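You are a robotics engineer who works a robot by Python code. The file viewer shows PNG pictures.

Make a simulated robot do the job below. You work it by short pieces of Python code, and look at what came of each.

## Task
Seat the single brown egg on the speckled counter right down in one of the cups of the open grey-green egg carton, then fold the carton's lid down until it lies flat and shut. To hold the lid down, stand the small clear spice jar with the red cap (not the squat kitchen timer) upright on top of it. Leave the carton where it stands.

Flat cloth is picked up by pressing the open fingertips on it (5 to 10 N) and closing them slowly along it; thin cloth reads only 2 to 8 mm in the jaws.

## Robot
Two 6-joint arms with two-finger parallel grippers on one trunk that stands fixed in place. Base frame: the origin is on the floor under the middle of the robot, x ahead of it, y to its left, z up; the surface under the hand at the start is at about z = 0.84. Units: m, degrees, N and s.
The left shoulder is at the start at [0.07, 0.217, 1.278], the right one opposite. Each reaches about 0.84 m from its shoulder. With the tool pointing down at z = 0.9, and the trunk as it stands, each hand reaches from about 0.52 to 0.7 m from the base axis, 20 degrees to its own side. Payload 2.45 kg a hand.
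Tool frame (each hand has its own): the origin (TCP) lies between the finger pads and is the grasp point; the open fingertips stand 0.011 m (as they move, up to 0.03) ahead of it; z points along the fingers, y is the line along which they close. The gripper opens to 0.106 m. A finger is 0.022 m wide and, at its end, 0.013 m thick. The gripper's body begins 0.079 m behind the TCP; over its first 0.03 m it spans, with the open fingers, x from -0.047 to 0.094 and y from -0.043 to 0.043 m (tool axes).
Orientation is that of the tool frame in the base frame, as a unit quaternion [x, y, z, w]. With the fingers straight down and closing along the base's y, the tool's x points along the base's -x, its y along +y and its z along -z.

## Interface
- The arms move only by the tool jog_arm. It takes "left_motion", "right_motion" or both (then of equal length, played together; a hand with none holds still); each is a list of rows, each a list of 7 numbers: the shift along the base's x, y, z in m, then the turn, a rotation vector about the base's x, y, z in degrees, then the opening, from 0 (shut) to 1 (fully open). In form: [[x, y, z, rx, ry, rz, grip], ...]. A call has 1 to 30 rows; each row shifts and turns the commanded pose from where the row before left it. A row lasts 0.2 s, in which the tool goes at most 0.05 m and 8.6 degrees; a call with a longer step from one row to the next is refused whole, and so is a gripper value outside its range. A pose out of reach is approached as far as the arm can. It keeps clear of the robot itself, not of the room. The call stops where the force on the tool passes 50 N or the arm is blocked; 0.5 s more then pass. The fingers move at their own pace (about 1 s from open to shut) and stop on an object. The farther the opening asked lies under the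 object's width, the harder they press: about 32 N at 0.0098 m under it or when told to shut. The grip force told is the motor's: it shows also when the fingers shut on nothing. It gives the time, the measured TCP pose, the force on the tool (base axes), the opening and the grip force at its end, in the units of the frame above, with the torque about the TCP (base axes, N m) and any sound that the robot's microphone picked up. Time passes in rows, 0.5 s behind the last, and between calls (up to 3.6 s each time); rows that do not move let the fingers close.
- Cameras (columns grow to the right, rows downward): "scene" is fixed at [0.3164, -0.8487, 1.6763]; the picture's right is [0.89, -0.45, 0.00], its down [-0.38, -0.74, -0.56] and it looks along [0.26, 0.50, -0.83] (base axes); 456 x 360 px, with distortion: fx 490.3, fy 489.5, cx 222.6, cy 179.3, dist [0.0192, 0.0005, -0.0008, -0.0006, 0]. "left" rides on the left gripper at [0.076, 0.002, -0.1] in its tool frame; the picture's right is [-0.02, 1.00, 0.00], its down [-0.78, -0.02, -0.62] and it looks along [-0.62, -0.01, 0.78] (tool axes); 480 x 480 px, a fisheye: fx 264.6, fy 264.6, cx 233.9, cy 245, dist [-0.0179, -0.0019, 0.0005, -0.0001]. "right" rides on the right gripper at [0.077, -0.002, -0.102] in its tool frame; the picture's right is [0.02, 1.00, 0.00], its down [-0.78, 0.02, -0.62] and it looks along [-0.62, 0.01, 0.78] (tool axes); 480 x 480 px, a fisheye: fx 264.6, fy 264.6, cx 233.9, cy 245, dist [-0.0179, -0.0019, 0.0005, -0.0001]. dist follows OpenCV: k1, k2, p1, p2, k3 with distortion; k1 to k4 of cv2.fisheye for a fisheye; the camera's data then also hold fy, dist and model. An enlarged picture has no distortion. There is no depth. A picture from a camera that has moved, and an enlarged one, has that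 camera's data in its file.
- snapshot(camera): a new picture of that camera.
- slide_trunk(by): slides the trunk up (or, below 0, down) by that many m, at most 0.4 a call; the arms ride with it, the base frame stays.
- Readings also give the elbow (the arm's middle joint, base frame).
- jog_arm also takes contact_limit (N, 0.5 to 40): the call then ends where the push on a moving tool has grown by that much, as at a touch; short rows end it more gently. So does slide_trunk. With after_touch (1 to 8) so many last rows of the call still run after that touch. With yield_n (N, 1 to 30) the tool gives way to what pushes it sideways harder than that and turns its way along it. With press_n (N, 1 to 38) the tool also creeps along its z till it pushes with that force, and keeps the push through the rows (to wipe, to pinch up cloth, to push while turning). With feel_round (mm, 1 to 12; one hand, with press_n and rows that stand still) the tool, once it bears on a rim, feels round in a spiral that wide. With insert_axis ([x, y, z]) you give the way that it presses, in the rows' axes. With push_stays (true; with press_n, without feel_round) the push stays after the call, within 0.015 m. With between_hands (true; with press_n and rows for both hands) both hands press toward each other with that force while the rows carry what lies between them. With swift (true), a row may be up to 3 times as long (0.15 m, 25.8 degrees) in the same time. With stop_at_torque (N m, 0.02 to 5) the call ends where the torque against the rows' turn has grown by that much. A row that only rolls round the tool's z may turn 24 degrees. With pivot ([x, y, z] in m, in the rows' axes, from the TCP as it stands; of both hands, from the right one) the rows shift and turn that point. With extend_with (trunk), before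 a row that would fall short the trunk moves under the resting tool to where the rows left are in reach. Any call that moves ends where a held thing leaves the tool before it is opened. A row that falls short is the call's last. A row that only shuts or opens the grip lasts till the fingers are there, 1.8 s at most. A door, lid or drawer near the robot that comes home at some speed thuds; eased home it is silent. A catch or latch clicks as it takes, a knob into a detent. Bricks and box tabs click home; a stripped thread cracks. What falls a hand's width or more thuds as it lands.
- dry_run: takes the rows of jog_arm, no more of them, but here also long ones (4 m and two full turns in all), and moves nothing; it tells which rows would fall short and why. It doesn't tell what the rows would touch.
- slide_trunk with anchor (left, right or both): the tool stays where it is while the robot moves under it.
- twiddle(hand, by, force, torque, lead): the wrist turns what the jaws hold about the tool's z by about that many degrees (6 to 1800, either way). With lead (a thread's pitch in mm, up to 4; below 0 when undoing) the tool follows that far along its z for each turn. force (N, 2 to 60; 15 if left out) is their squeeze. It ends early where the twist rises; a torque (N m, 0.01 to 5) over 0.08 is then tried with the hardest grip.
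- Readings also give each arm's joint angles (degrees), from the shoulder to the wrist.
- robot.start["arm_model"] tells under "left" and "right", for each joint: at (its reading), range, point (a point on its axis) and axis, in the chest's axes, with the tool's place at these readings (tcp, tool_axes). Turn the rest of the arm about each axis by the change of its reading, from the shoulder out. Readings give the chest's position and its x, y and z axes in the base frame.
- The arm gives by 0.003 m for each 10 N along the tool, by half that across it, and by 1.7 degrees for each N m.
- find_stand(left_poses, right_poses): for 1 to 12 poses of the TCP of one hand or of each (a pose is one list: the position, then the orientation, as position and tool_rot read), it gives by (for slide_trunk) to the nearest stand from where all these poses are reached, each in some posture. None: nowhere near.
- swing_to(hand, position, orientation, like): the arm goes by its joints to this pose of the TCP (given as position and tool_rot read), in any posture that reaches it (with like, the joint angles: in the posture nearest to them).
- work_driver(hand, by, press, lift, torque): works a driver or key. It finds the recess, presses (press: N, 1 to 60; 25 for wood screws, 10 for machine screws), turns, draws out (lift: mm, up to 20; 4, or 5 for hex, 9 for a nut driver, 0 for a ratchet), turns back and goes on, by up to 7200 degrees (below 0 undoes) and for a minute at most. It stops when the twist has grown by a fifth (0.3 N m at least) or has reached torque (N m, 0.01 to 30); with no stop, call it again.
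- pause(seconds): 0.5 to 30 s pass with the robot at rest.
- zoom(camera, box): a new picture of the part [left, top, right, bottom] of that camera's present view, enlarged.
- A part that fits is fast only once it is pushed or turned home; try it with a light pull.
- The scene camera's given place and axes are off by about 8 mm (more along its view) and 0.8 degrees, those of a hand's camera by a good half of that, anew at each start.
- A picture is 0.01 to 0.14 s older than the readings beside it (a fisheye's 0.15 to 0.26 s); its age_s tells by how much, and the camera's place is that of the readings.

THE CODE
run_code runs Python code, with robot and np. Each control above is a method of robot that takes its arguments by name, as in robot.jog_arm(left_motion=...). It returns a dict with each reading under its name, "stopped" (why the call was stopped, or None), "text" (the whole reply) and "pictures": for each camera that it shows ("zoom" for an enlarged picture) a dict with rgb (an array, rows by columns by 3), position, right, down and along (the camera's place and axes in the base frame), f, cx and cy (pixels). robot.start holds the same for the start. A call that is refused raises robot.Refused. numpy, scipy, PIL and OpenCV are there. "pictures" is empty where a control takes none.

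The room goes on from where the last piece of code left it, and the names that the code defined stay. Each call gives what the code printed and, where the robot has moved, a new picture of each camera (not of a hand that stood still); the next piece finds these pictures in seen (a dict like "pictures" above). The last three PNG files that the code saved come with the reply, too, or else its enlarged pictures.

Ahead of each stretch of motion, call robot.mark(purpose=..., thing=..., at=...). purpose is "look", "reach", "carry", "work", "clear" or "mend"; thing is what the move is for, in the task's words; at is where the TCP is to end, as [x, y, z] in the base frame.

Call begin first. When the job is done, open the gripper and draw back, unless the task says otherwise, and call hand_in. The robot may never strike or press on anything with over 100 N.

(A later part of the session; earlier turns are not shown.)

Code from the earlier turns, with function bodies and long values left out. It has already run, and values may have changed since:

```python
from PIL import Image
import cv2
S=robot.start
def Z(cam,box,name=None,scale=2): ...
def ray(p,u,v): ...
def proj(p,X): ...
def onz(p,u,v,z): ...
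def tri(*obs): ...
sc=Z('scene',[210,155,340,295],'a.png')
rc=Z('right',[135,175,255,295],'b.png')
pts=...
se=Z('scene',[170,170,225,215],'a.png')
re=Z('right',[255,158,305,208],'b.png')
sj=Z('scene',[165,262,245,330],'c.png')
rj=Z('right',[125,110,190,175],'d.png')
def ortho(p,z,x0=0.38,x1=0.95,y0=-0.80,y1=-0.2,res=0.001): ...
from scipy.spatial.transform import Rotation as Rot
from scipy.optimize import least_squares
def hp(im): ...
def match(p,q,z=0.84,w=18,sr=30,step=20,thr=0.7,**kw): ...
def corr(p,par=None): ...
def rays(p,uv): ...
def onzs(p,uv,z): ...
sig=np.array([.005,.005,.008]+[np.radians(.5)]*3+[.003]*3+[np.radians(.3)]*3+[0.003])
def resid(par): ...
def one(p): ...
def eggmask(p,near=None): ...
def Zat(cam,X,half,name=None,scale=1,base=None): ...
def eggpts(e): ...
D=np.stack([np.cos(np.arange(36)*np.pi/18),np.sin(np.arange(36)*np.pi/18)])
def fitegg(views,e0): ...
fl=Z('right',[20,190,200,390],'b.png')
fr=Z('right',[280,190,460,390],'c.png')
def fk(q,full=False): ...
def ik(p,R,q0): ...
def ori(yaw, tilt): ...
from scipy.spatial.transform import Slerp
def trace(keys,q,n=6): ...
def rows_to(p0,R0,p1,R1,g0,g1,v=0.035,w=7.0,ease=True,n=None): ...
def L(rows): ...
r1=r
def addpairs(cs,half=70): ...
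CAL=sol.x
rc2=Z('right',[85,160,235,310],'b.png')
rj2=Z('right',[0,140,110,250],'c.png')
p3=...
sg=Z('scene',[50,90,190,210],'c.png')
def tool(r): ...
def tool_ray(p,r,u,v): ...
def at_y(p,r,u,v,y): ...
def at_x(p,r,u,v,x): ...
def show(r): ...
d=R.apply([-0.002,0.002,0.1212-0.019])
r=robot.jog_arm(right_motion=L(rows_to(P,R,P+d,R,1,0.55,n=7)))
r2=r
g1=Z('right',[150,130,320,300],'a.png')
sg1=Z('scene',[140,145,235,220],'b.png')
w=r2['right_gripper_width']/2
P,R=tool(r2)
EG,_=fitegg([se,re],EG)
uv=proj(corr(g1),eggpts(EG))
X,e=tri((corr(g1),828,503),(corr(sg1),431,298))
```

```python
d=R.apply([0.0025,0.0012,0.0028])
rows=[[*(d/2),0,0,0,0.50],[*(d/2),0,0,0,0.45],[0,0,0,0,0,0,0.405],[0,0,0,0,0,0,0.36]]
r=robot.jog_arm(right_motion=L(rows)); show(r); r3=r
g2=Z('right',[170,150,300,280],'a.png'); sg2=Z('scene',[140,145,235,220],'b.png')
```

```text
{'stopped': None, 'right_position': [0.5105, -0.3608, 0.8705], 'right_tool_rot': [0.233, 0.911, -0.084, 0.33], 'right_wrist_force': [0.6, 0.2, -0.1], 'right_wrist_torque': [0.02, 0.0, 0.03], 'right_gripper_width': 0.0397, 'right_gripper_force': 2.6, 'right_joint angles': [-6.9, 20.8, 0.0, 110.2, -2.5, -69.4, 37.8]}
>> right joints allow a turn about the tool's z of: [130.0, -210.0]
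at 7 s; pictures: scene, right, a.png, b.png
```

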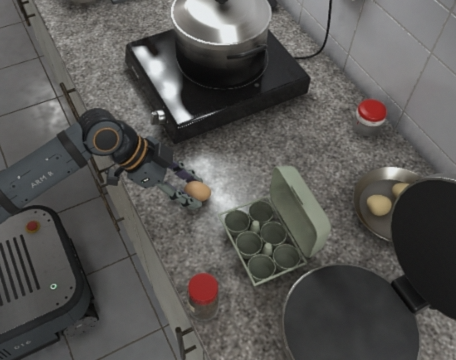

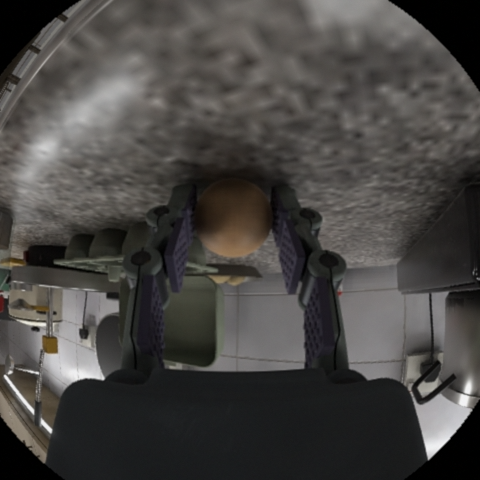

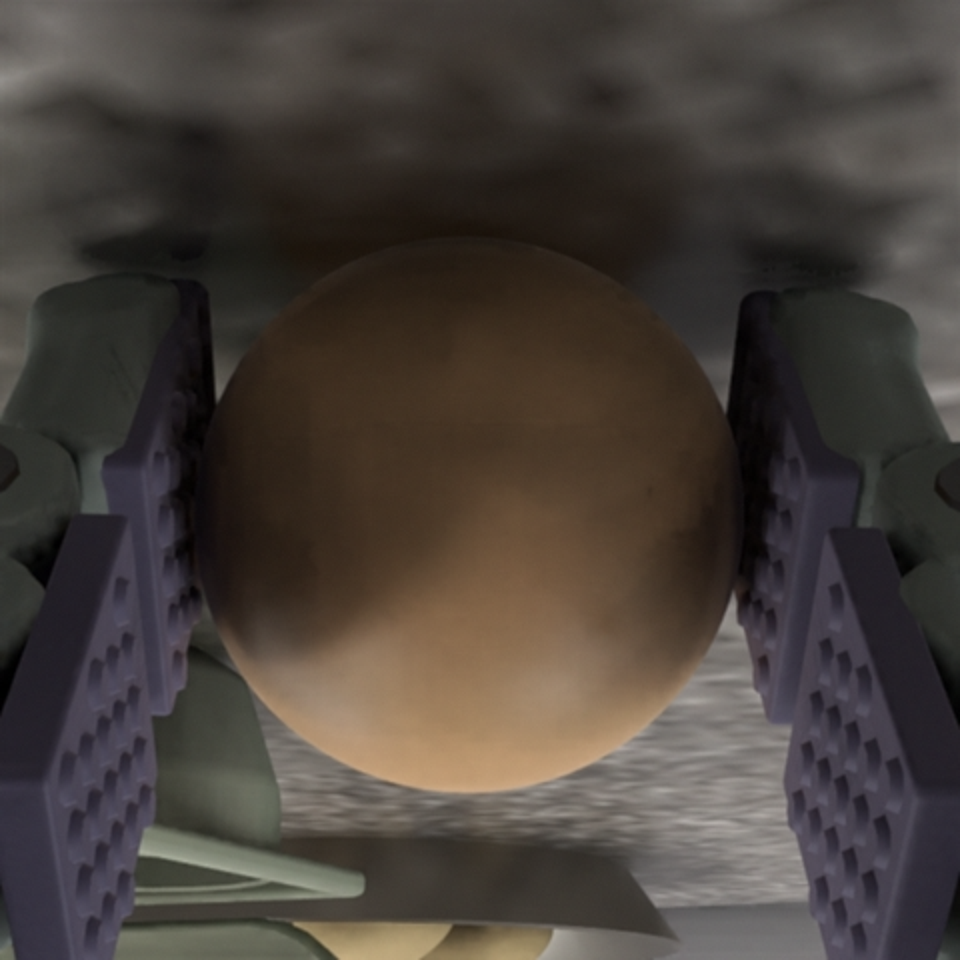

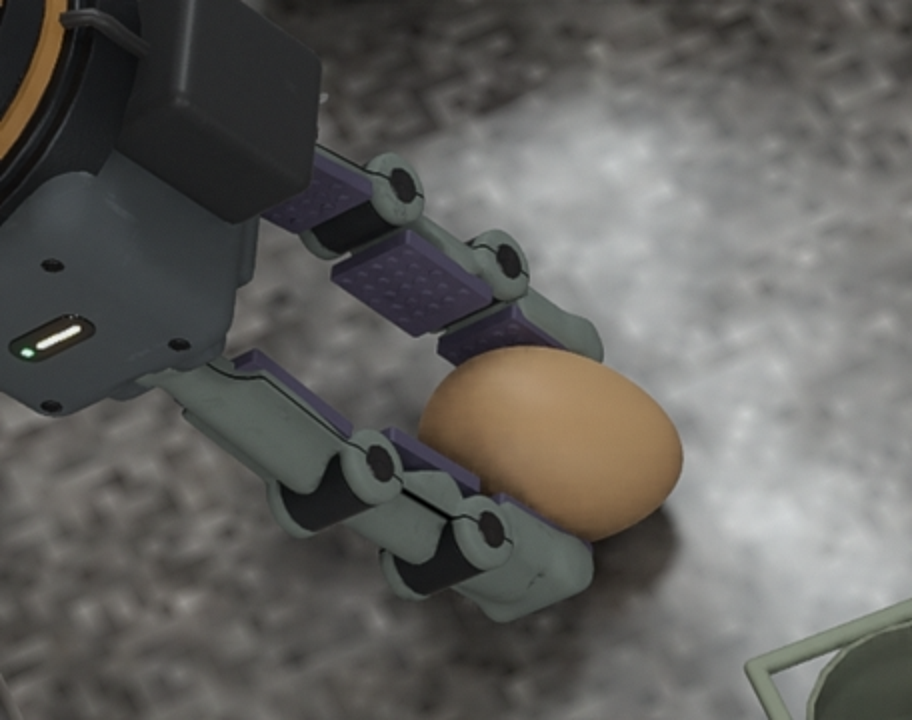

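```python
r=robot.jog_arm(right_motion=[[0,0,0,0,0,0,0.328]]); show(r); r3=r; G=0.328
P,R=tool(r)
from scipy.interpolate import PchipInterpolator
def poses_to_rows(ps,Rs,gs):
    return L([[*(ps[i+1]-ps[i]),*np.degrees((Rs[i+1]*Rs[i].inv()).as_rotvec()),gs[i+1]] for i in range(len(ps)-1)])
def ss(t): t=np.clip(t,0,1); return t-0.6*np.sin(2*np.pi*t)/(2*np.pi)
et=np.array([-.002,0,.018]); e0=P+R.apply(et)
Rp=ori(86.4,-43.3); e1=np.array([.559,-.4655,.925])
n=28;T=np.linspace(0,1,n+1)
ez=PchipInterpolator([0,.05,.2,.5,.8,1],[e0[2],e0[2]+.01,.925,.965,.955,e1[2]])(T)
s=ss((T-.12)/.83); sl=Slerp([0,1],Rot.concatenate([R,Rp]))
t2=np.clip((T-.08)/.9,0,1); Rs=[sl(x) for x in np.clip(t2-0.45*np.sin(2*np.pi*t2)/(2*np.pi),0,1)]
ps=[np.r_[e0[:2]+(e1-e0)[:2]*s[i],ez[i]]-Rs[i].apply(et) for i in range(n+1)]
rows=poses_to_rows(ps,Rs,[G]*(n+1)); A=np.array(rows); print(np.linalg.norm(A[:,:3],axis=1).max(),np.linalg.norm(A[:,3:6],axis=1).max())
body=np.array([[x,y,z] for x in(-.047,.094) for y in(-.043,.043) for z in(-.079,-.13)])
for i in range(0,n+1,3):
    b=ps[i]+Rs[i].apply(body); print(i,ps[i],b.min(0),b.max(0))
print(robot.dry_run(right_motion=rows)['text'])
```

```text
{'stopped': None, 'right_position': [0.5106, -0.3604, 0.8706], 'right_tool_rot': [0.233, 0.911, -0.085, 0.33], 'right_wrist_force': [0.1, 0.2, -0.3], 'right_wrist_torque': [-0.04, 0.0, -0.02], 'right_gripper_width': 0.0397, 'right_gripper_force': 10.8, 'right_joint angles': [-6.8, 20.6, 0.0, 110.2, -2.6, -69.5, 37.6]}
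>> right joints allow a turn about the tool's z of: [130.0, -210.0]
0.016421027266463516 7.617340443889081
0 [ 0.5106 -0.3604  0.8706] [ 0.3536 -0.391   0.871 ] [ 0.5186 -0.248   1.0006]
3 [ 0.5107 -0.3605  0.9019] [ 0.3538 -0.3908  0.9032] [ 0.5197 -0.2506  1.0336]
6 [ 0.5134 -0.3661  0.9415] [ 0.359  -0.3934  0.9479] [ 0.5261 -0.268   1.0796]
9 [ 0.5182 -0.3761  0.963 ] [ 0.3734 -0.3962  0.9793] [ 0.534  -0.2951  1.1065]
12 [ 0.526  -0.3916  0.9778] [ 0.393  -0.4282  1.0121] [ 0.5528 -0.3015  1.1217]
15 [ 0.536  -0.4106  0.9814] [ 0.4134 -0.461   1.0345] [ 0.5842 -0.3057  1.1217]
18 [ 0.5457 -0.4288  0.9789] [ 0.4444 -0.4799  1.0192] [ 0.6053 -0.312   1.1383]
21 [ 0.553  -0.4426  0.9737] [ 0.475  -0.4842  1.0054] [ 0.6139 -0.3193  1.1392]
24 [ 0.5574 -0.4507  0.9649] [ 0.4976 -0.4802  0.9923] [ 0.6147 -0.3252  1.1289]
27 [ 0.5596 -0.4548  0.9465] [ 0.5139 -0.4732  0.972 ] [ 0.6113 -0.3289  1.1064]
every row is in reach
at 8 s; pictures: scene
```

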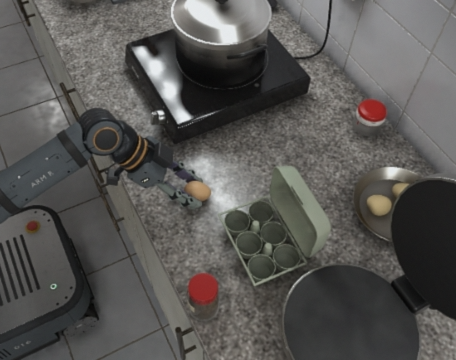

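```python
robot.mark(purpose='carry',thing='brown egg',at=[0.560,-0.455,0.903])
r=robot.jog_arm(right_motion=rows); show(r); r4=r
g3=Z('right',[150,90,320,280],'a.png'); sg3=Z('scene',[185,160,300,260],'b.png')
```

```text
{'stopped': None, 'right_position': [0.56, -0.4524, 0.9393], 'right_tool_rot': [-0.638, 0.677, -0.25, -0.269], 'right_wrist_force': [-1.3, 0.0, -1.0], 'right_wrist_torque': [0.0, 0.0, -0.02], 'right_gripper_width': 0.0397, 'right_gripper_force': 10.1, 'right_joint angles': [31.7, 12.0, 0.0, 72.8, -33.5, -100.7, -100.3]}
>> right joints allow a turn about the tool's z of: [270.0, -70.0]
at 14 s; pictures: scene, right, a.png, b.png
```

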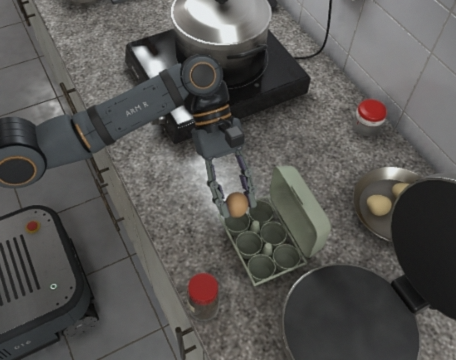

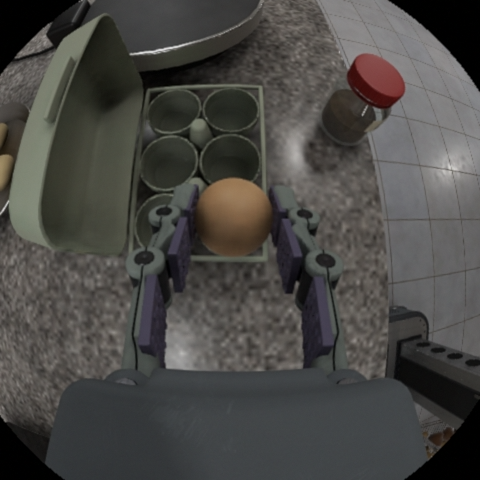

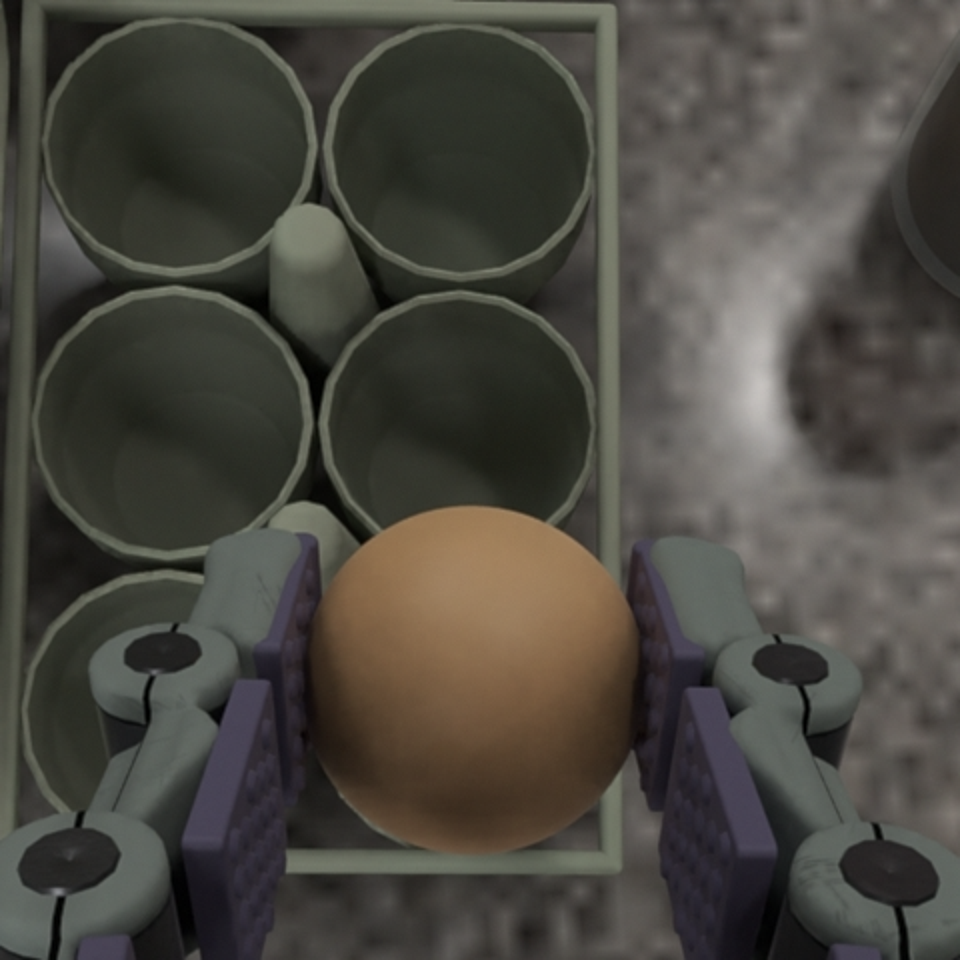

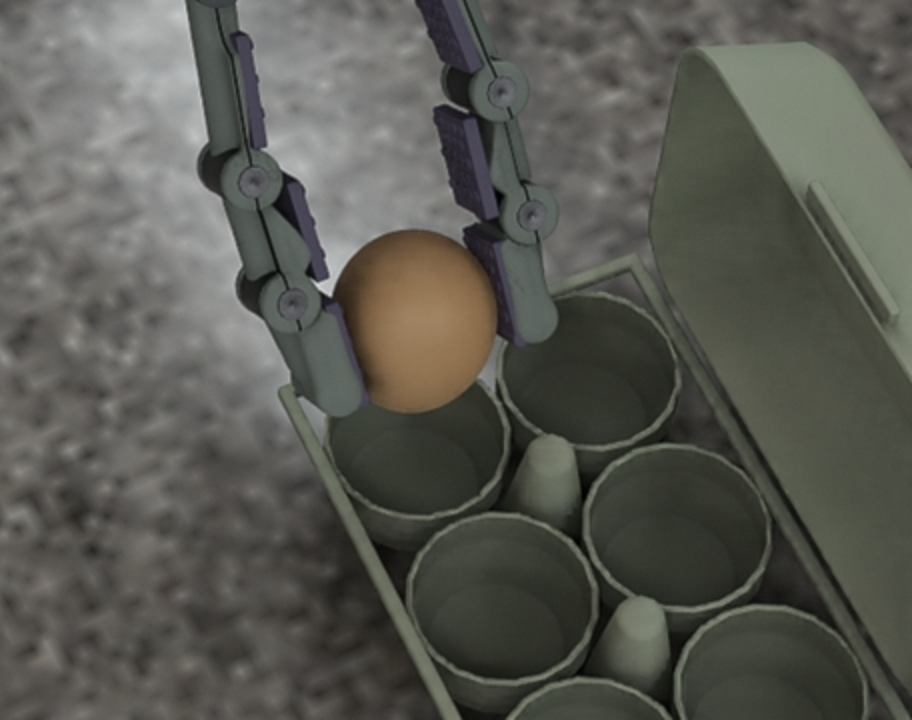

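```python
B4=seen['right']
addpairs([(0.47,-0.47),(0.62,-0.32),(0.47,-0.67)],60)
sol=least_squares(resid,CAL,x_scale=sig,loss='soft_l1'); CAL=sol.x
print(CAL/sig,np.std(sol.fun[13:]),0.84+CAL[12])
p4={'FR(-y,front)':(616,5),'FL':(621,874),'post-':(305,236),'cupF-':(459,152),'cupF0':(458,428),'cupB-':(180,148),'cupB0':(173,423)}
for k,(a,b) in pts.items():
    o=[(corr(sc),*a),(corr(rc),*b)]
    if k in p3 and 'tab' not in k:o.append((corr(rc2),*p3[k]))
    if k in p4:o.append((corr(g3),*p4[k]))
    print(k,*tri(*o))
P,R=tool(r4)
e,err=fitegg([g3,sg3],np.r_[P+R.apply(et)-[0,0,.004],1.5,-1.5,EG[5:]]); print(e,np.degrees(e[3:5]),err); E4=e
print('in tool',R.inv().apply(e[:3]-P))
X,er=tri((corr(g3),318,538),(corr(sg3),517,346)); print('tip -y',R.inv().apply(X-P),er)
X,er=tri((corr(g3),633,543),(corr(sg3),370,402)); print('tip +y',R.inv().apply(X-P),er)
gl=Z('right',[0,10,250,260],'a.png'); gj=Z('right',[305,45,415,155],'b.png')
```

```text
(0.47, -0.47) 13 [-0.6914  1.5851]
(0.62, -0.32) 1 [3.2568 1.7558]
(0.47, -0.67) 20 [-1.582  -0.0421]
[ 0.0289  0.3593  0.5612  0.3212  2.034   0.0824 -0.0461  1.9052  0.4043
  0.9919  1.5093  0.3678  0.7432] 0.8938314259637179 0.8422295392674587
FR(-y,front) [ 0.5252 -0.5914  0.8746] [0.0006705819772148184, 0.0002302395427669799, 0.00019864932268714612, 0.0006726100675118949]
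FL [ 0.534  -0.4365  0.8756] [0.0007728091031913497, 0.00036537220134222874, 0.0006349565425867466, 0.0008734596954278343]
BL [ 0.6383 -0.4426  0.8752] [0.000784958123334016, 0.0003559804430675835, 0.0004409541109814831]
BR [ 0.6293 -0.5973  0.8761] [0.000250939372358597, 0.0002509393723587092]
post+ [ 0.5834 -0.4918  0.8892] [0.0008019834081758769, 0.00038659922954372057, 0.00043391694053341364]
post- [ 0.5802 -0.5415  0.8892] [0.0005309973154630425, 0.00048496978606153436, 0.0001008665978976037, 0.0005269569713840426]
cupF- [ 0.5539 -0.5658  0.8728] [0.00017866831455337585, 8.740359036609961e-05, 0.00016211301488201679]
cupF0 [ 0.5568 -0.5154  0.8729] [0.0003758079164682572, 8.895599455957987e-05, 0.0004463221041038877]
cupF+ [ 0.5601 -0.4652  0.8733] [0.0002672669633611102, 0.00025031259620783466, 0.00010026446600286987]
cupB- [ 0.6038 -0.5691  0.8718] [0.0004053040916327915, 0.0003377408681718088, 0.0007292074280457102]
cupB0 [ 0.6065 -0.5184  0.8726] [0.0006664569466647007, 0.00042847149031179224, 0.001049671412974113]
cupB+ [ 0.6098 -0.4682  0.8738] [0.00040413467230799894, 0.0006058826370585893, 0.00028400767457018586]
tab+ [ 0.6424 -0.5003  0.9804] [0.0015705776702237577, 0.0015705776702236481]
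tab- [ 0.6396 -0.5396  0.9809] [0.0012613573509422, 0.0012613573509421708]
[ 0.5604 -0.4591  0.9135  0.3947 -1.4272  0.0381  0.0185  0.4948] [ 22.6161 -81.771 ] 2.3349840409186338
in tool [-0.0127 -0.001   0.0234]
tip -y [ 0.0105 -0.0188  0.0264] [0.0010697270003167724, 0.0010697270003168563]
tip +y [0.0106 0.0206 0.0262] [0.0005876228460545878, 0.0005876228460548717]
at 14 s; pictures: a.png, b.png
```

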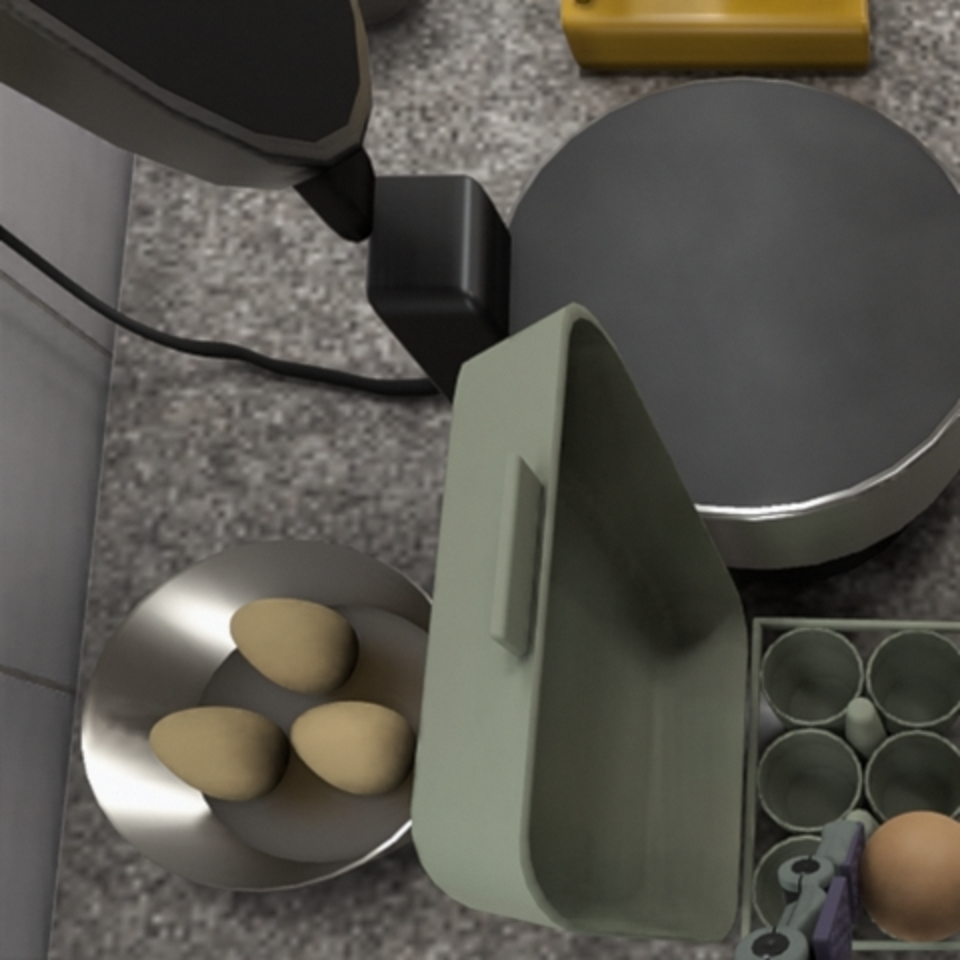

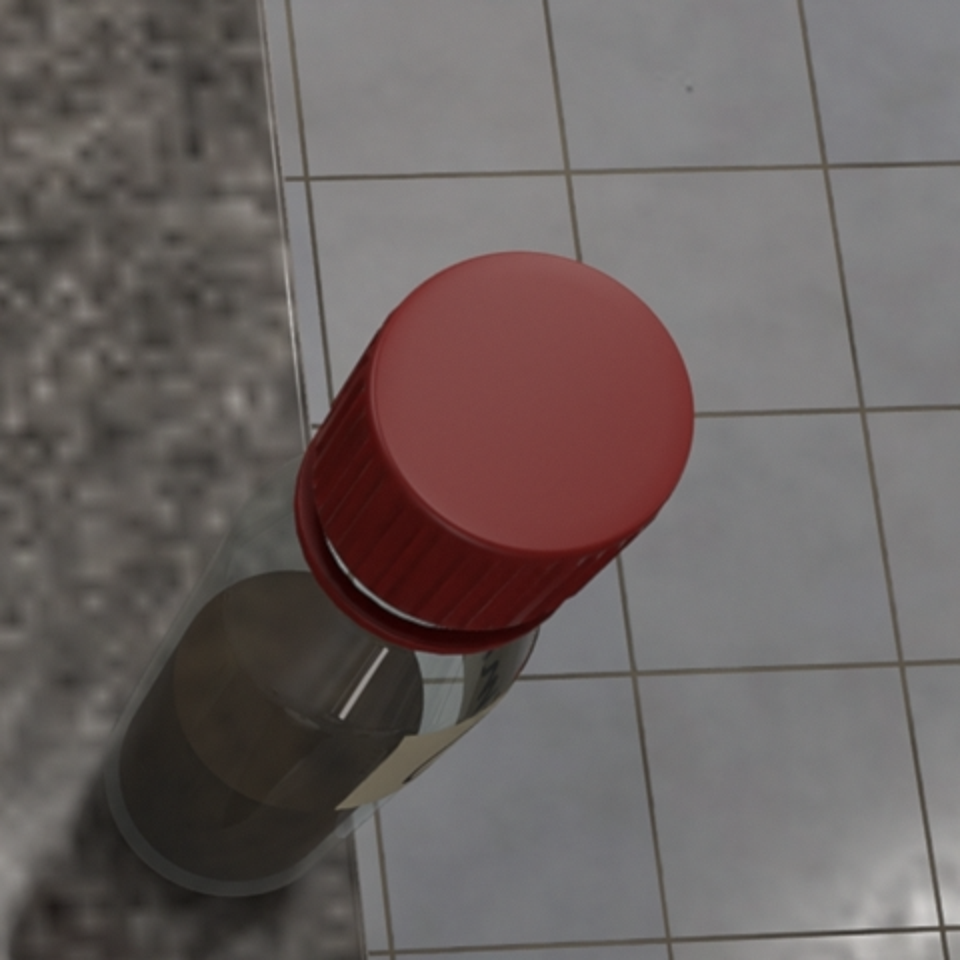

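```python
def eggmask(p,near):
    im=cv2.GaussianBlur(p['rgb'],(0,0),0.8).astype(float)
    v=(im[...,0]-im[...,2])/(im.sum(2)/3+10)
    mk=((v>0.28)&(im[...,1]>im[...,2]*1.12)&(im[...,0]>im[...,1]*1.18)&(im[...,0]>45)).astype(np.uint8)
    mk=cv2.morphologyEx(mk,cv2.MORPH_OPEN,cv2.getStructuringElement(cv2.MORPH_ELLIPSE,(15,15)))
    n,l,st,ce=cv2.connectedComponentsWithStats(mk)
    u,v=proj(corr(one(p)),near)[0]; k=l[int(v),int(u)]
    c=max(cv2.findContours((l==k).astype(np.uint8),cv2.RETR_EXTERNAL,cv2.CHAIN_APPROX_NONE)[0],key=len)[:,0].astype(float)
    return c,ce[k]
def fitup(views,c0):
    obs=[(corr(one(p)),(eggmask(p,c0)[0]@D).max(0)+0.4) for p in views]
    def ee(x):
        ax=np.array([x[3],x[4],-1]);ax/=np.linalg.norm(ax)
        return np.r_[x[:3],np.arctan2(ax[1],ax[0]),np.arcsin(ax[2]),EG[5]*x[5],EG[6]*x[5],EG[7]],ax
    f=lambda x:np.concatenate([(proj(p,eggpts(ee(x)[0]))@D).max(0)-o for p,o in obs])
    s=least_squares(f,np.r_[c0,.02,.02,1],x_scale=[.001]*3+[.05,.05,.02],loss='soft_l1');e,ax=ee(s.x)
    print('centre',e[:3],'axis',ax,'scale',s.x[5],'err',np.std(s.fun),'widest',e[:3]-.004*ax); return e[:3],ax
c,ax=fitup([g3,sg3],P+R.apply(et)-[0,0,.004]); print(R.inv().apply(c-.004*ax-P))
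print('jar',tri((corr(sj),435,260),(corr(rj),449,607),(corr(rj2),433,756),(corr(gj),533,402)))
print('tab+',tri((corr(sc),545,158),(corr(rc2),688,850),(corr(gl),500,642)))
print('tab-',tri((corr(sc),601,252),(corr(rc2),559,850),(corr(gl),518,456)))
# lid model overlay
cy_=np.radians(-3.4); ux=np.array([np.cos(cy_),np.sin(cy_),0]); uy=np.array([-np.sin(cy_),np.cos(cy_),0]); uz=np.array([0,0,1.])
CC=np.array([.5817,-.517,.875]); H=CC+0.053*ux+[0,0,.001]
def lidpt(a,l,h,y):
    a=np.radians(a); return H+l*(-np.cos(a)*ux+np.sin(a)*uz)+h*(np.sin(a)*ux+np.cos(a)*uz)+y*uy
def overlay(p,a,hh,name,ins=.004):
    im=np.array(Image.fromarray(p['rgb']).resize((p['rgb'].shape[1]*2,p['rgb'].shape[0]*2),Image.BICUBIC)); q=corr(p);q['scale']=2
    for h,i,col in((0,0,(255,0,0)),(hh,ins,(255,255,0))):
        X=[lidpt(a,l,h,y) for l,y in((.001+i,.078-i),(.105-i,.078-i),(.105-i,-.078+i),(.001+i,-.078+i))]
        cv2.polylines(im,[proj(q,X).round().astype(np.int32)],True,col,1)
    Image.fromarray(im).save(name)
overlay(gl,92,.036,'a.png');overlay(sc,92,.036,'b.png');overlay(rc,92,.036,'c.png')
```

```text
centre [ 0.5588 -0.4604  0.9232] axis [ 0.1061 -0.072  -0.9918] scale 0.9770236197963915 err 2.8461888892289644 widest [ 0.5583 -0.4601  0.9272]
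[-0.0026  0.0011  0.0142]
jar (array([ 0.4366, -0.5733,  0.931 ]), [0.0006852439336007881, 0.00046713960090369333, 0.0009940036929822456, 0.0007417299444680607])
tab+ (array([ 0.641 , -0.5003,  0.9851]), [0.001254250164167288, 0.0016888588296978774, 0.0018709039718428455])
tab- (array([ 0.6378, -0.5396,  0.9856]), [0.0009178325909111804, 0.0015722086582395192, 0.0015983920752551263])
at 14 s; pictures: a.png, b.png, c.png
```

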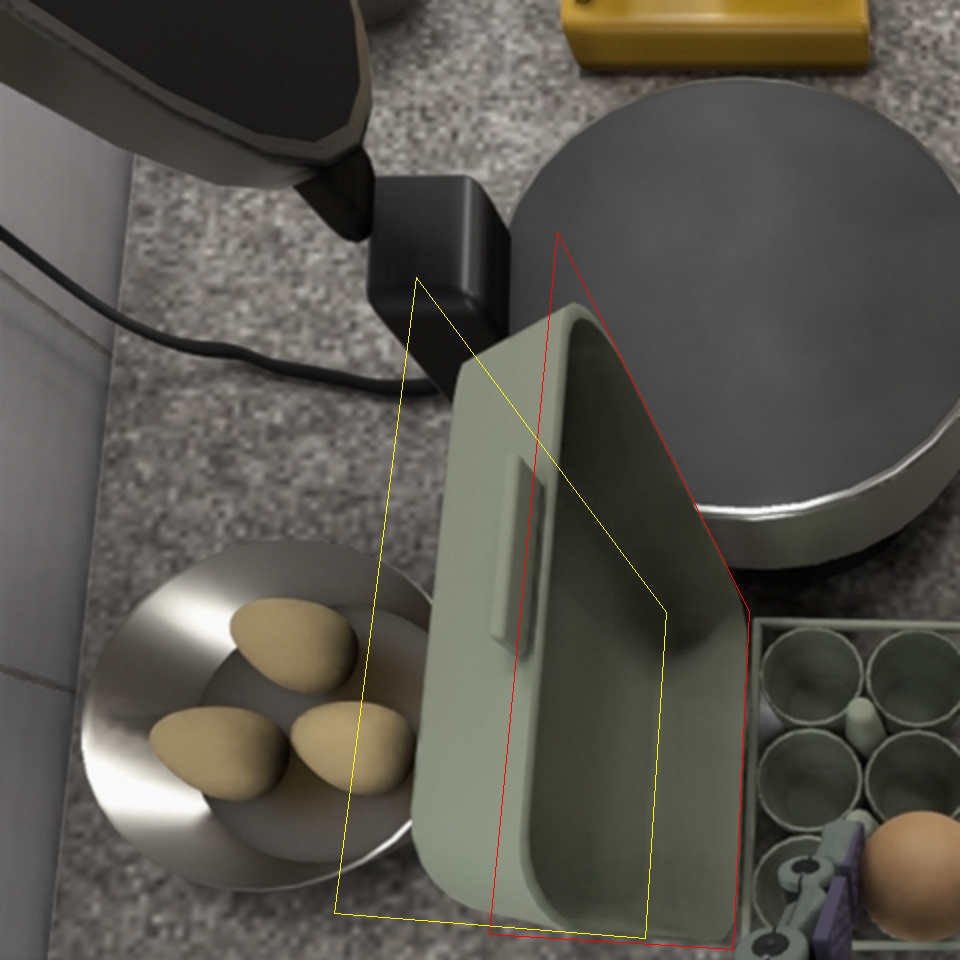

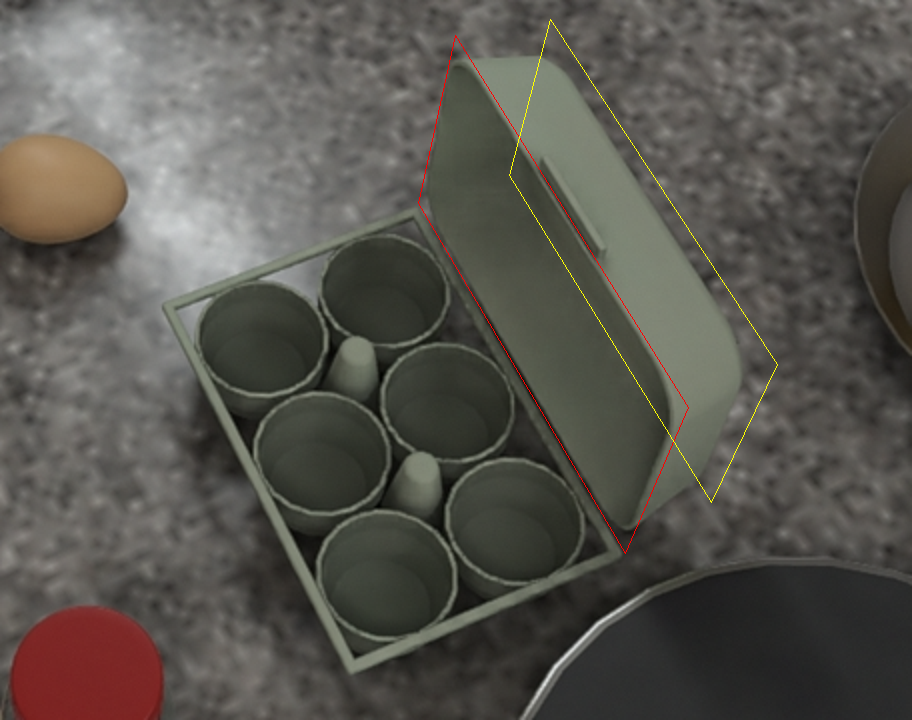

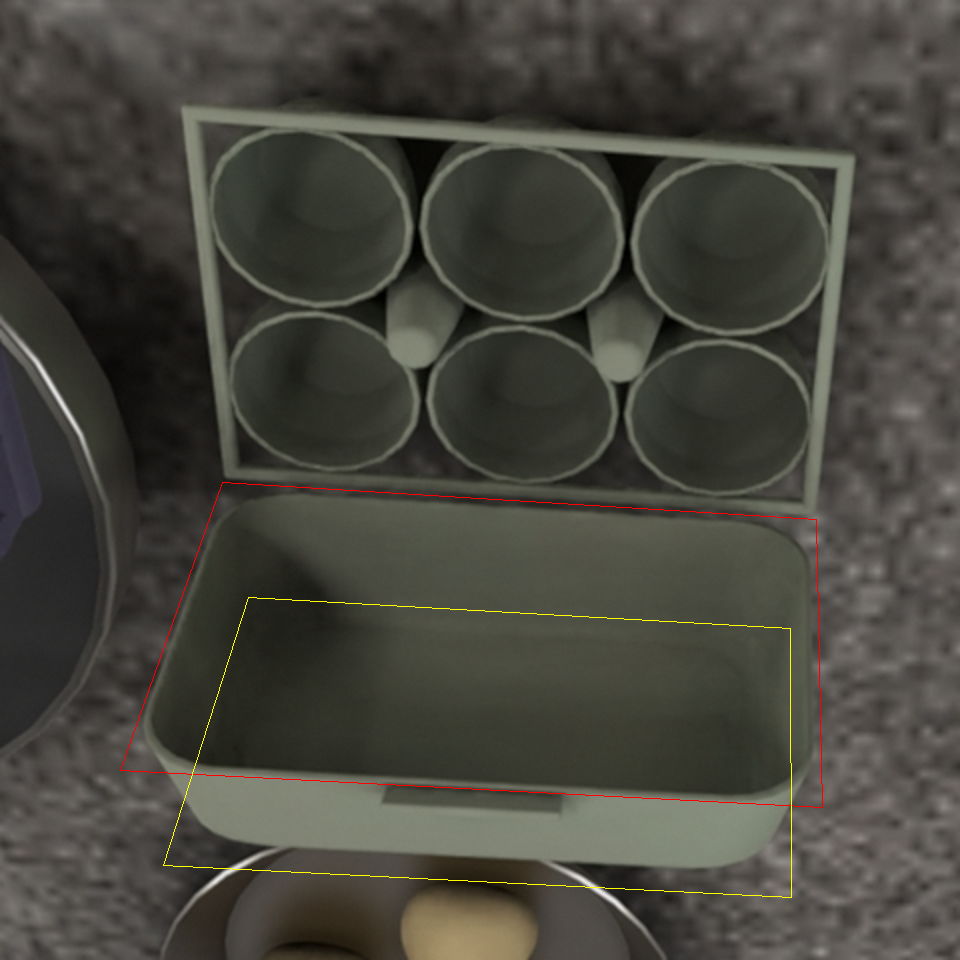

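```python
def fitbox(vs,c0):
    def ee(x):
        ax=np.array([x[3],x[4],-1]);ax/=np.linalg.norm(ax)
        return np.r_[x[:3],np.arctan2(ax[1],ax[0]),np.arcsin(ax[2]),EG[5:]],ax
    def f(x):
        o=[]
        for p,b in vs:
            uv=proj(corr(p),eggpts(ee(x)[0])); o+=list(np.r_[uv.min(0),uv.max(0)]-b)
        return np.r_[o,x[3]*30,x[4]*5]
    s=least_squares(f,np.r_[c0,.02,.02],x_scale=[.001]*3+[.05,.05]);e,ax=ee(s.x)
    print('centre',e[:3],'axis',ax,s.fun,'widest',e[:3]-.004*ax); return e
e=fitbox([(g3,[308,505,640,854]),(sg3,[333,229,498,413])],c)
ims=[]
for p in (g3,sg3):
    im=np.array(Image.fromarray(p['rgb']).resize((p['rgb'].shape[1]*2,p['rgb'].shape[0]*2),Image.BICUBIC))
    cv2.polylines(im,[cv2.convexHull(proj(corr(p),eggpts(e)).round().astype(np.int32))],True,(0,255,0),1)
    th=np.linspace(0,2*np.pi,40)
    for cc in ([.5601,-.4652],[.5568,-.5154]):
        cv2.polylines(im,[proj(corr(p),np.c_[cc[0]+.024*np.cos(th),cc[1]+.024*np.sin(th),th*0+.873]).round().astype(np.int32)],True,(255,255,0),1)
    ims.append(im)
Image.fromarray(ims[0]).save('a.png');Image.fromarray(ims[1]).save('b.png')
```

```text
centre [ 0.5585 -0.4598  0.9212] axis [ 0.0541  0.0804 -0.9953] [-10.6343  -2.1435   3.5305   1.1816  -9.3392   5.2286  -4.3634   0.1728
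   1.6313   0.4037] widest [ 0.5583 -0.4601  0.9252]
at 14 s; pictures: a.png, b.png
```

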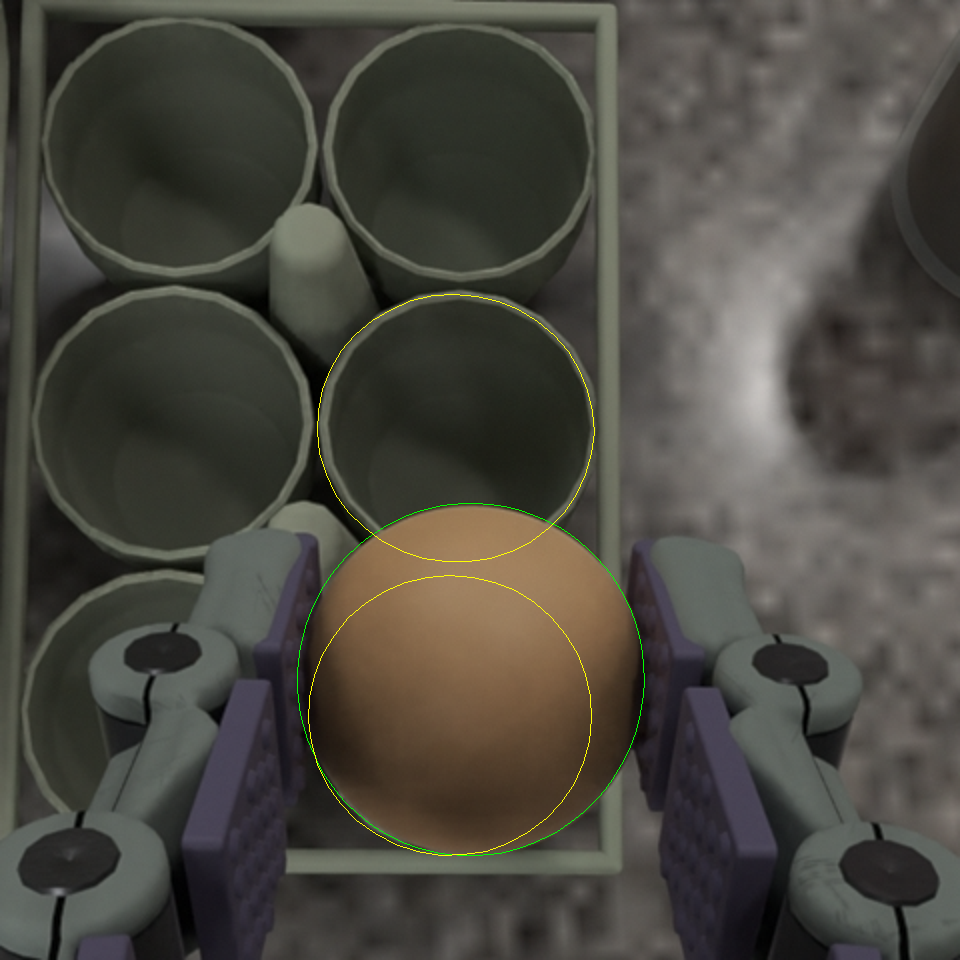

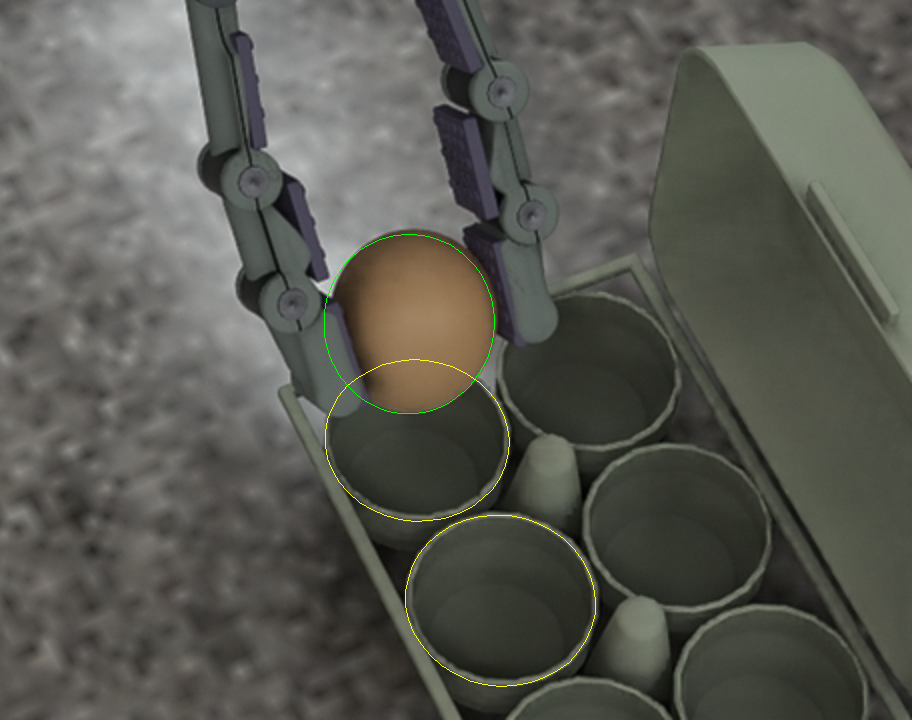

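```python
rows=[[.0004,-.0024,-.008,0,0,0,G],[.0004,-.002,-.008,0,0,0,G],[0,0,-.008,0,0,0,G],[0,0,-.005,0,0,0,G],[0,0,-.003,0,0,0,G],[0,0,-.002,0,0,0,G],[0,0,-.0015,0,0,0,G]]
r=robot.jog_arm(right_motion=rows,contact_limit=2.5); show(r); r5=r
g4=Z('right',[130,90,330,290],'a.png'); sg4=Z('scene',[205,185,281,245],'b.png')
```

```text
{'stopped': None, 'right_position': [0.5606, -0.4565, 0.9031], 'right_tool_rot': [-0.638, 0.677, -0.25, -0.269], 'right_wrist_force': [0.2, 0.0, -0.5], 'right_wrist_torque': [-0.01, 0.01, 0.02], 'right_gripper_width': 0.0397, 'right_gripper_force': 10.9, 'right_joint angles': [31.1, 11.8, 0.0, 67.2, -33.1, -95.7, -96.8]}
>> right joints allow a turn about the tool's z of: [260.0, -70.0]
at 16 s; pictures: scene, right, a.png, b.png
```

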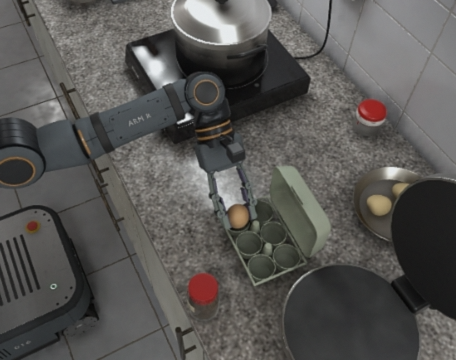

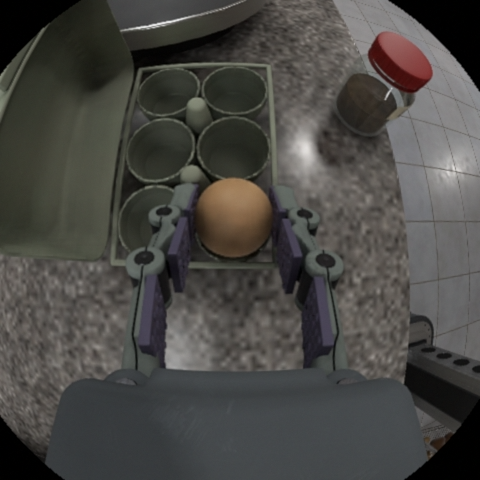

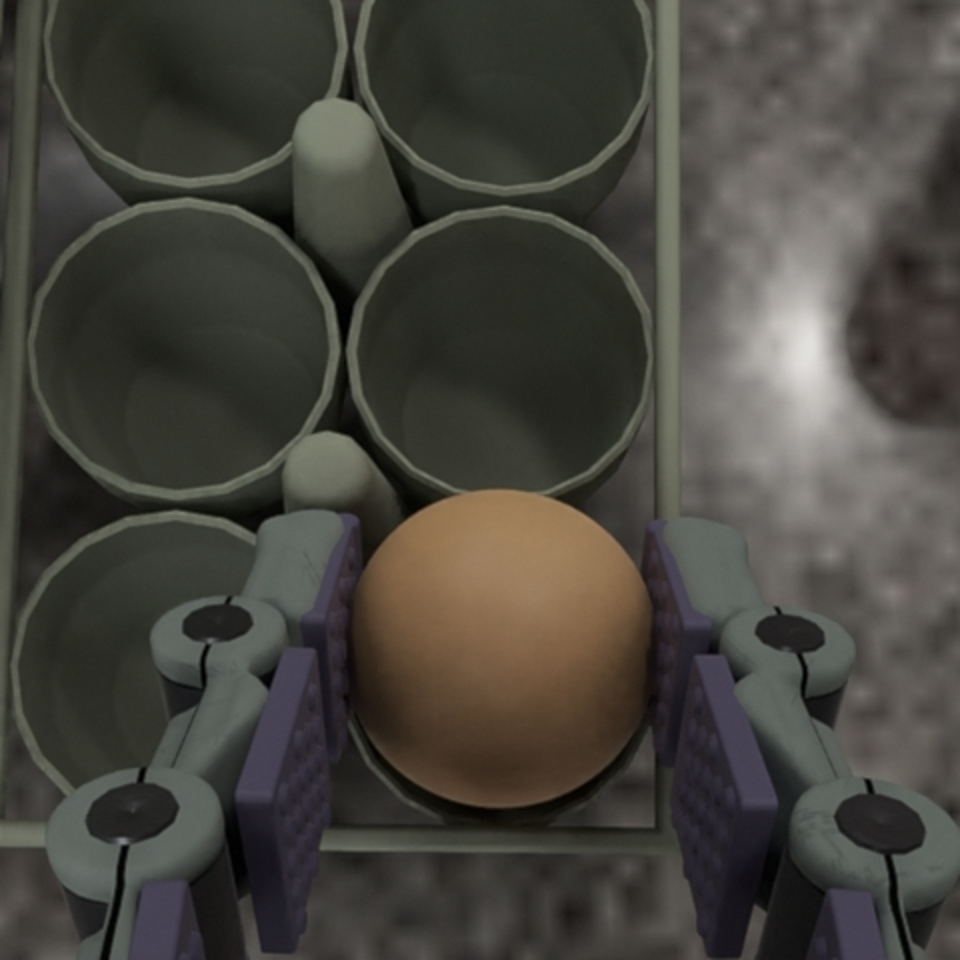

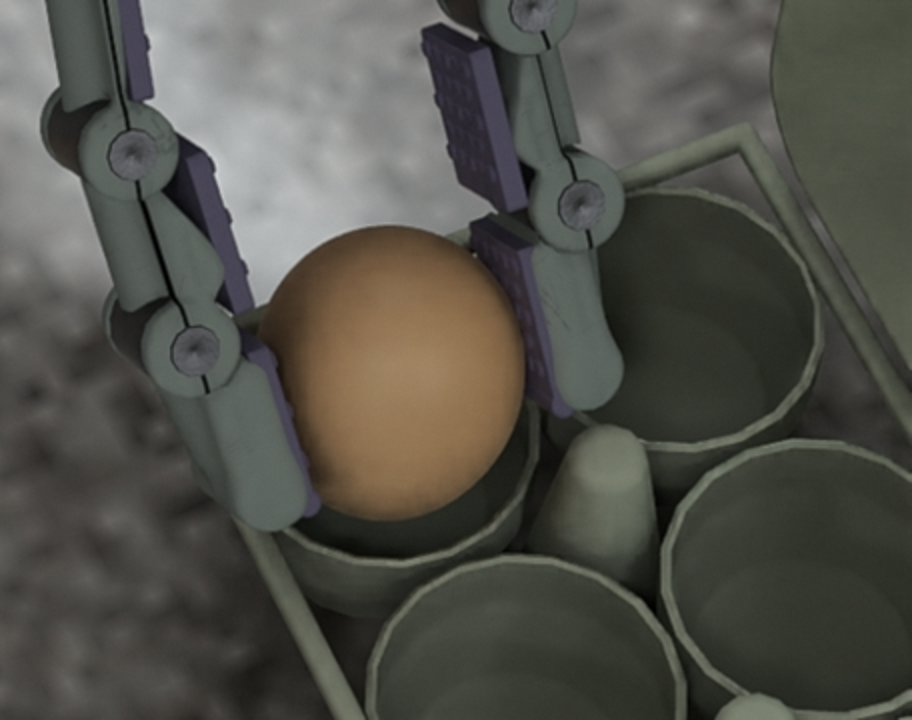

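```python
rows=[[0,-.0005,-.001,0,0,0,G],[0,0,0,0,0,0,.370],[0,0,0,0,0,0,.370],[0,0,0,0,0,0,.370],[0,0,0,0,0,0,.40],[0,0,0,0,0,0,.44],[0,0,0,0,0,0,.48]]
r=robot.jog_arm(right_motion=rows); show(r); r6=r
g5=Z('right',[170,150,300,280],'a.png'); sg5=Z('scene',[205,185,281,245],'b.png')
```

```text
{'stopped': None, 'right_position': [0.5609, -0.4565, 0.9024], 'right_tool_rot': [-0.638, 0.677, -0.25, -0.27], 'right_wrist_force': [-0.8, -0.5, -0.4], 'right_wrist_torque': [0.06, -0.01, -0.01], 'right_gripper_width': 0.0511, 'right_gripper_force': 0.0, 'right_joint angles': [31.1, 11.8, 0.0, 67.1, -33.1, -95.7, -96.8]}
>> right joints allow a turn about the tool's z of: [260.0, -70.0]
at 18 s; pictures: scene, right, a.png, b.png
```

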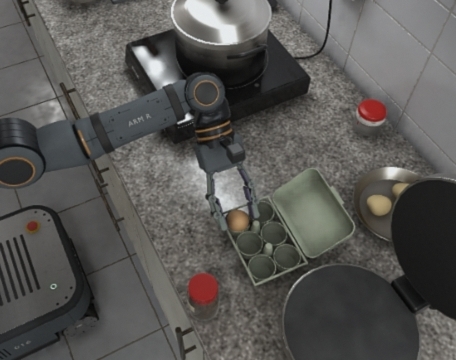

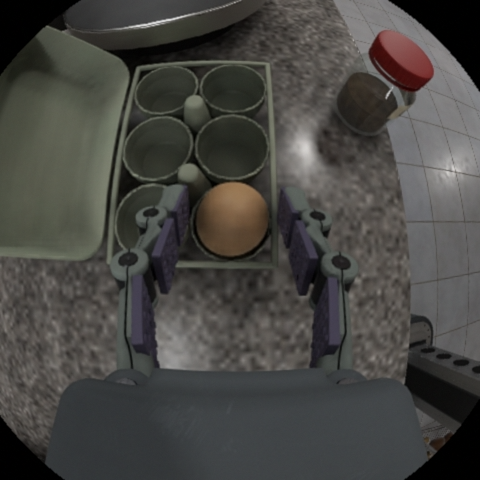

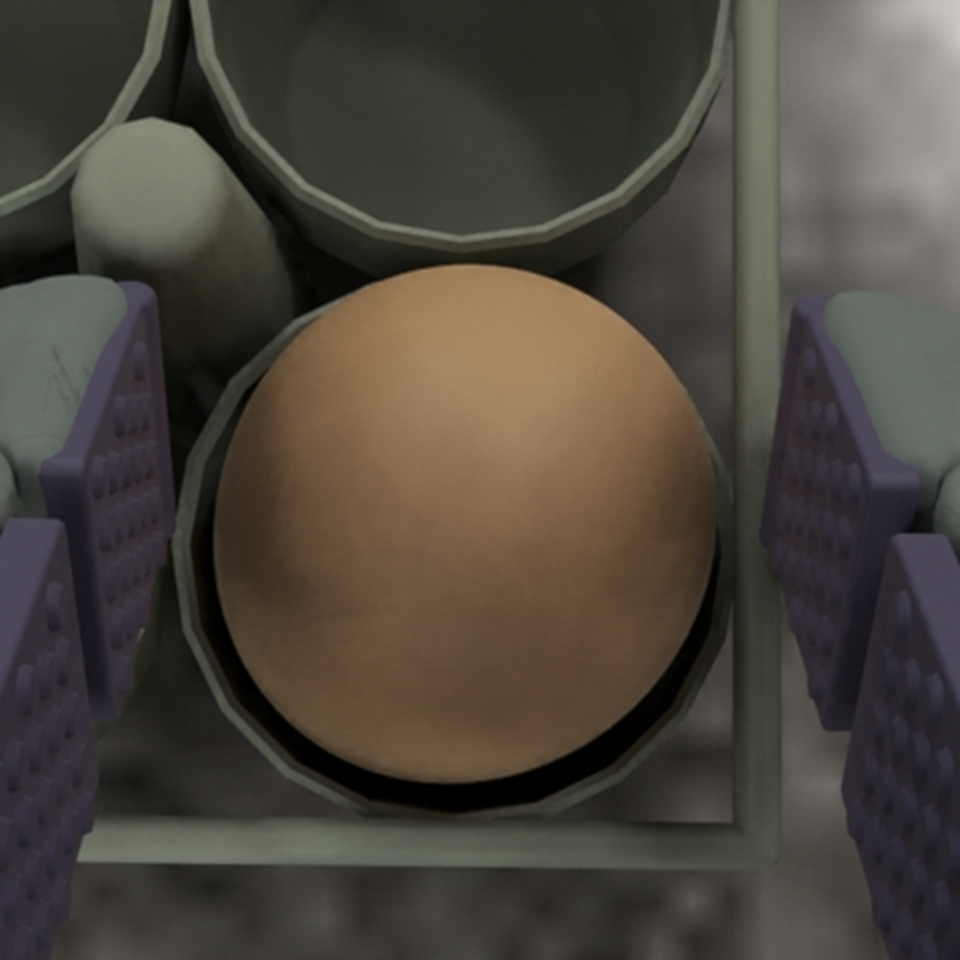

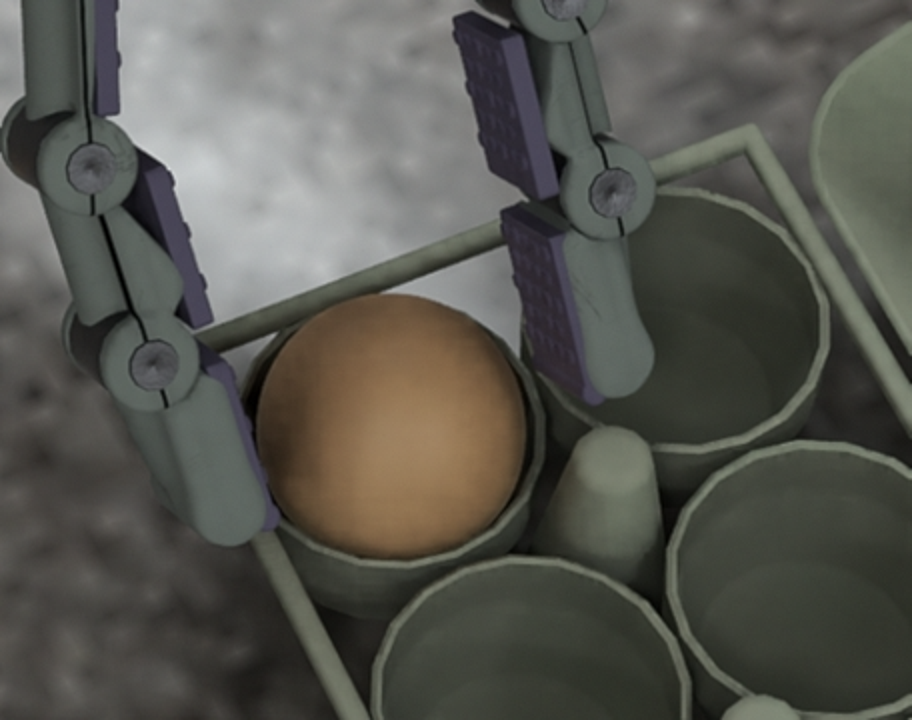

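```python
sl1=Z('scene',[235,150,385,280],'a.png'); gl1=Z('right',[0,15,200,275],'b.png')
```

```text
at 18 s; pictures: a.png, b.png
```

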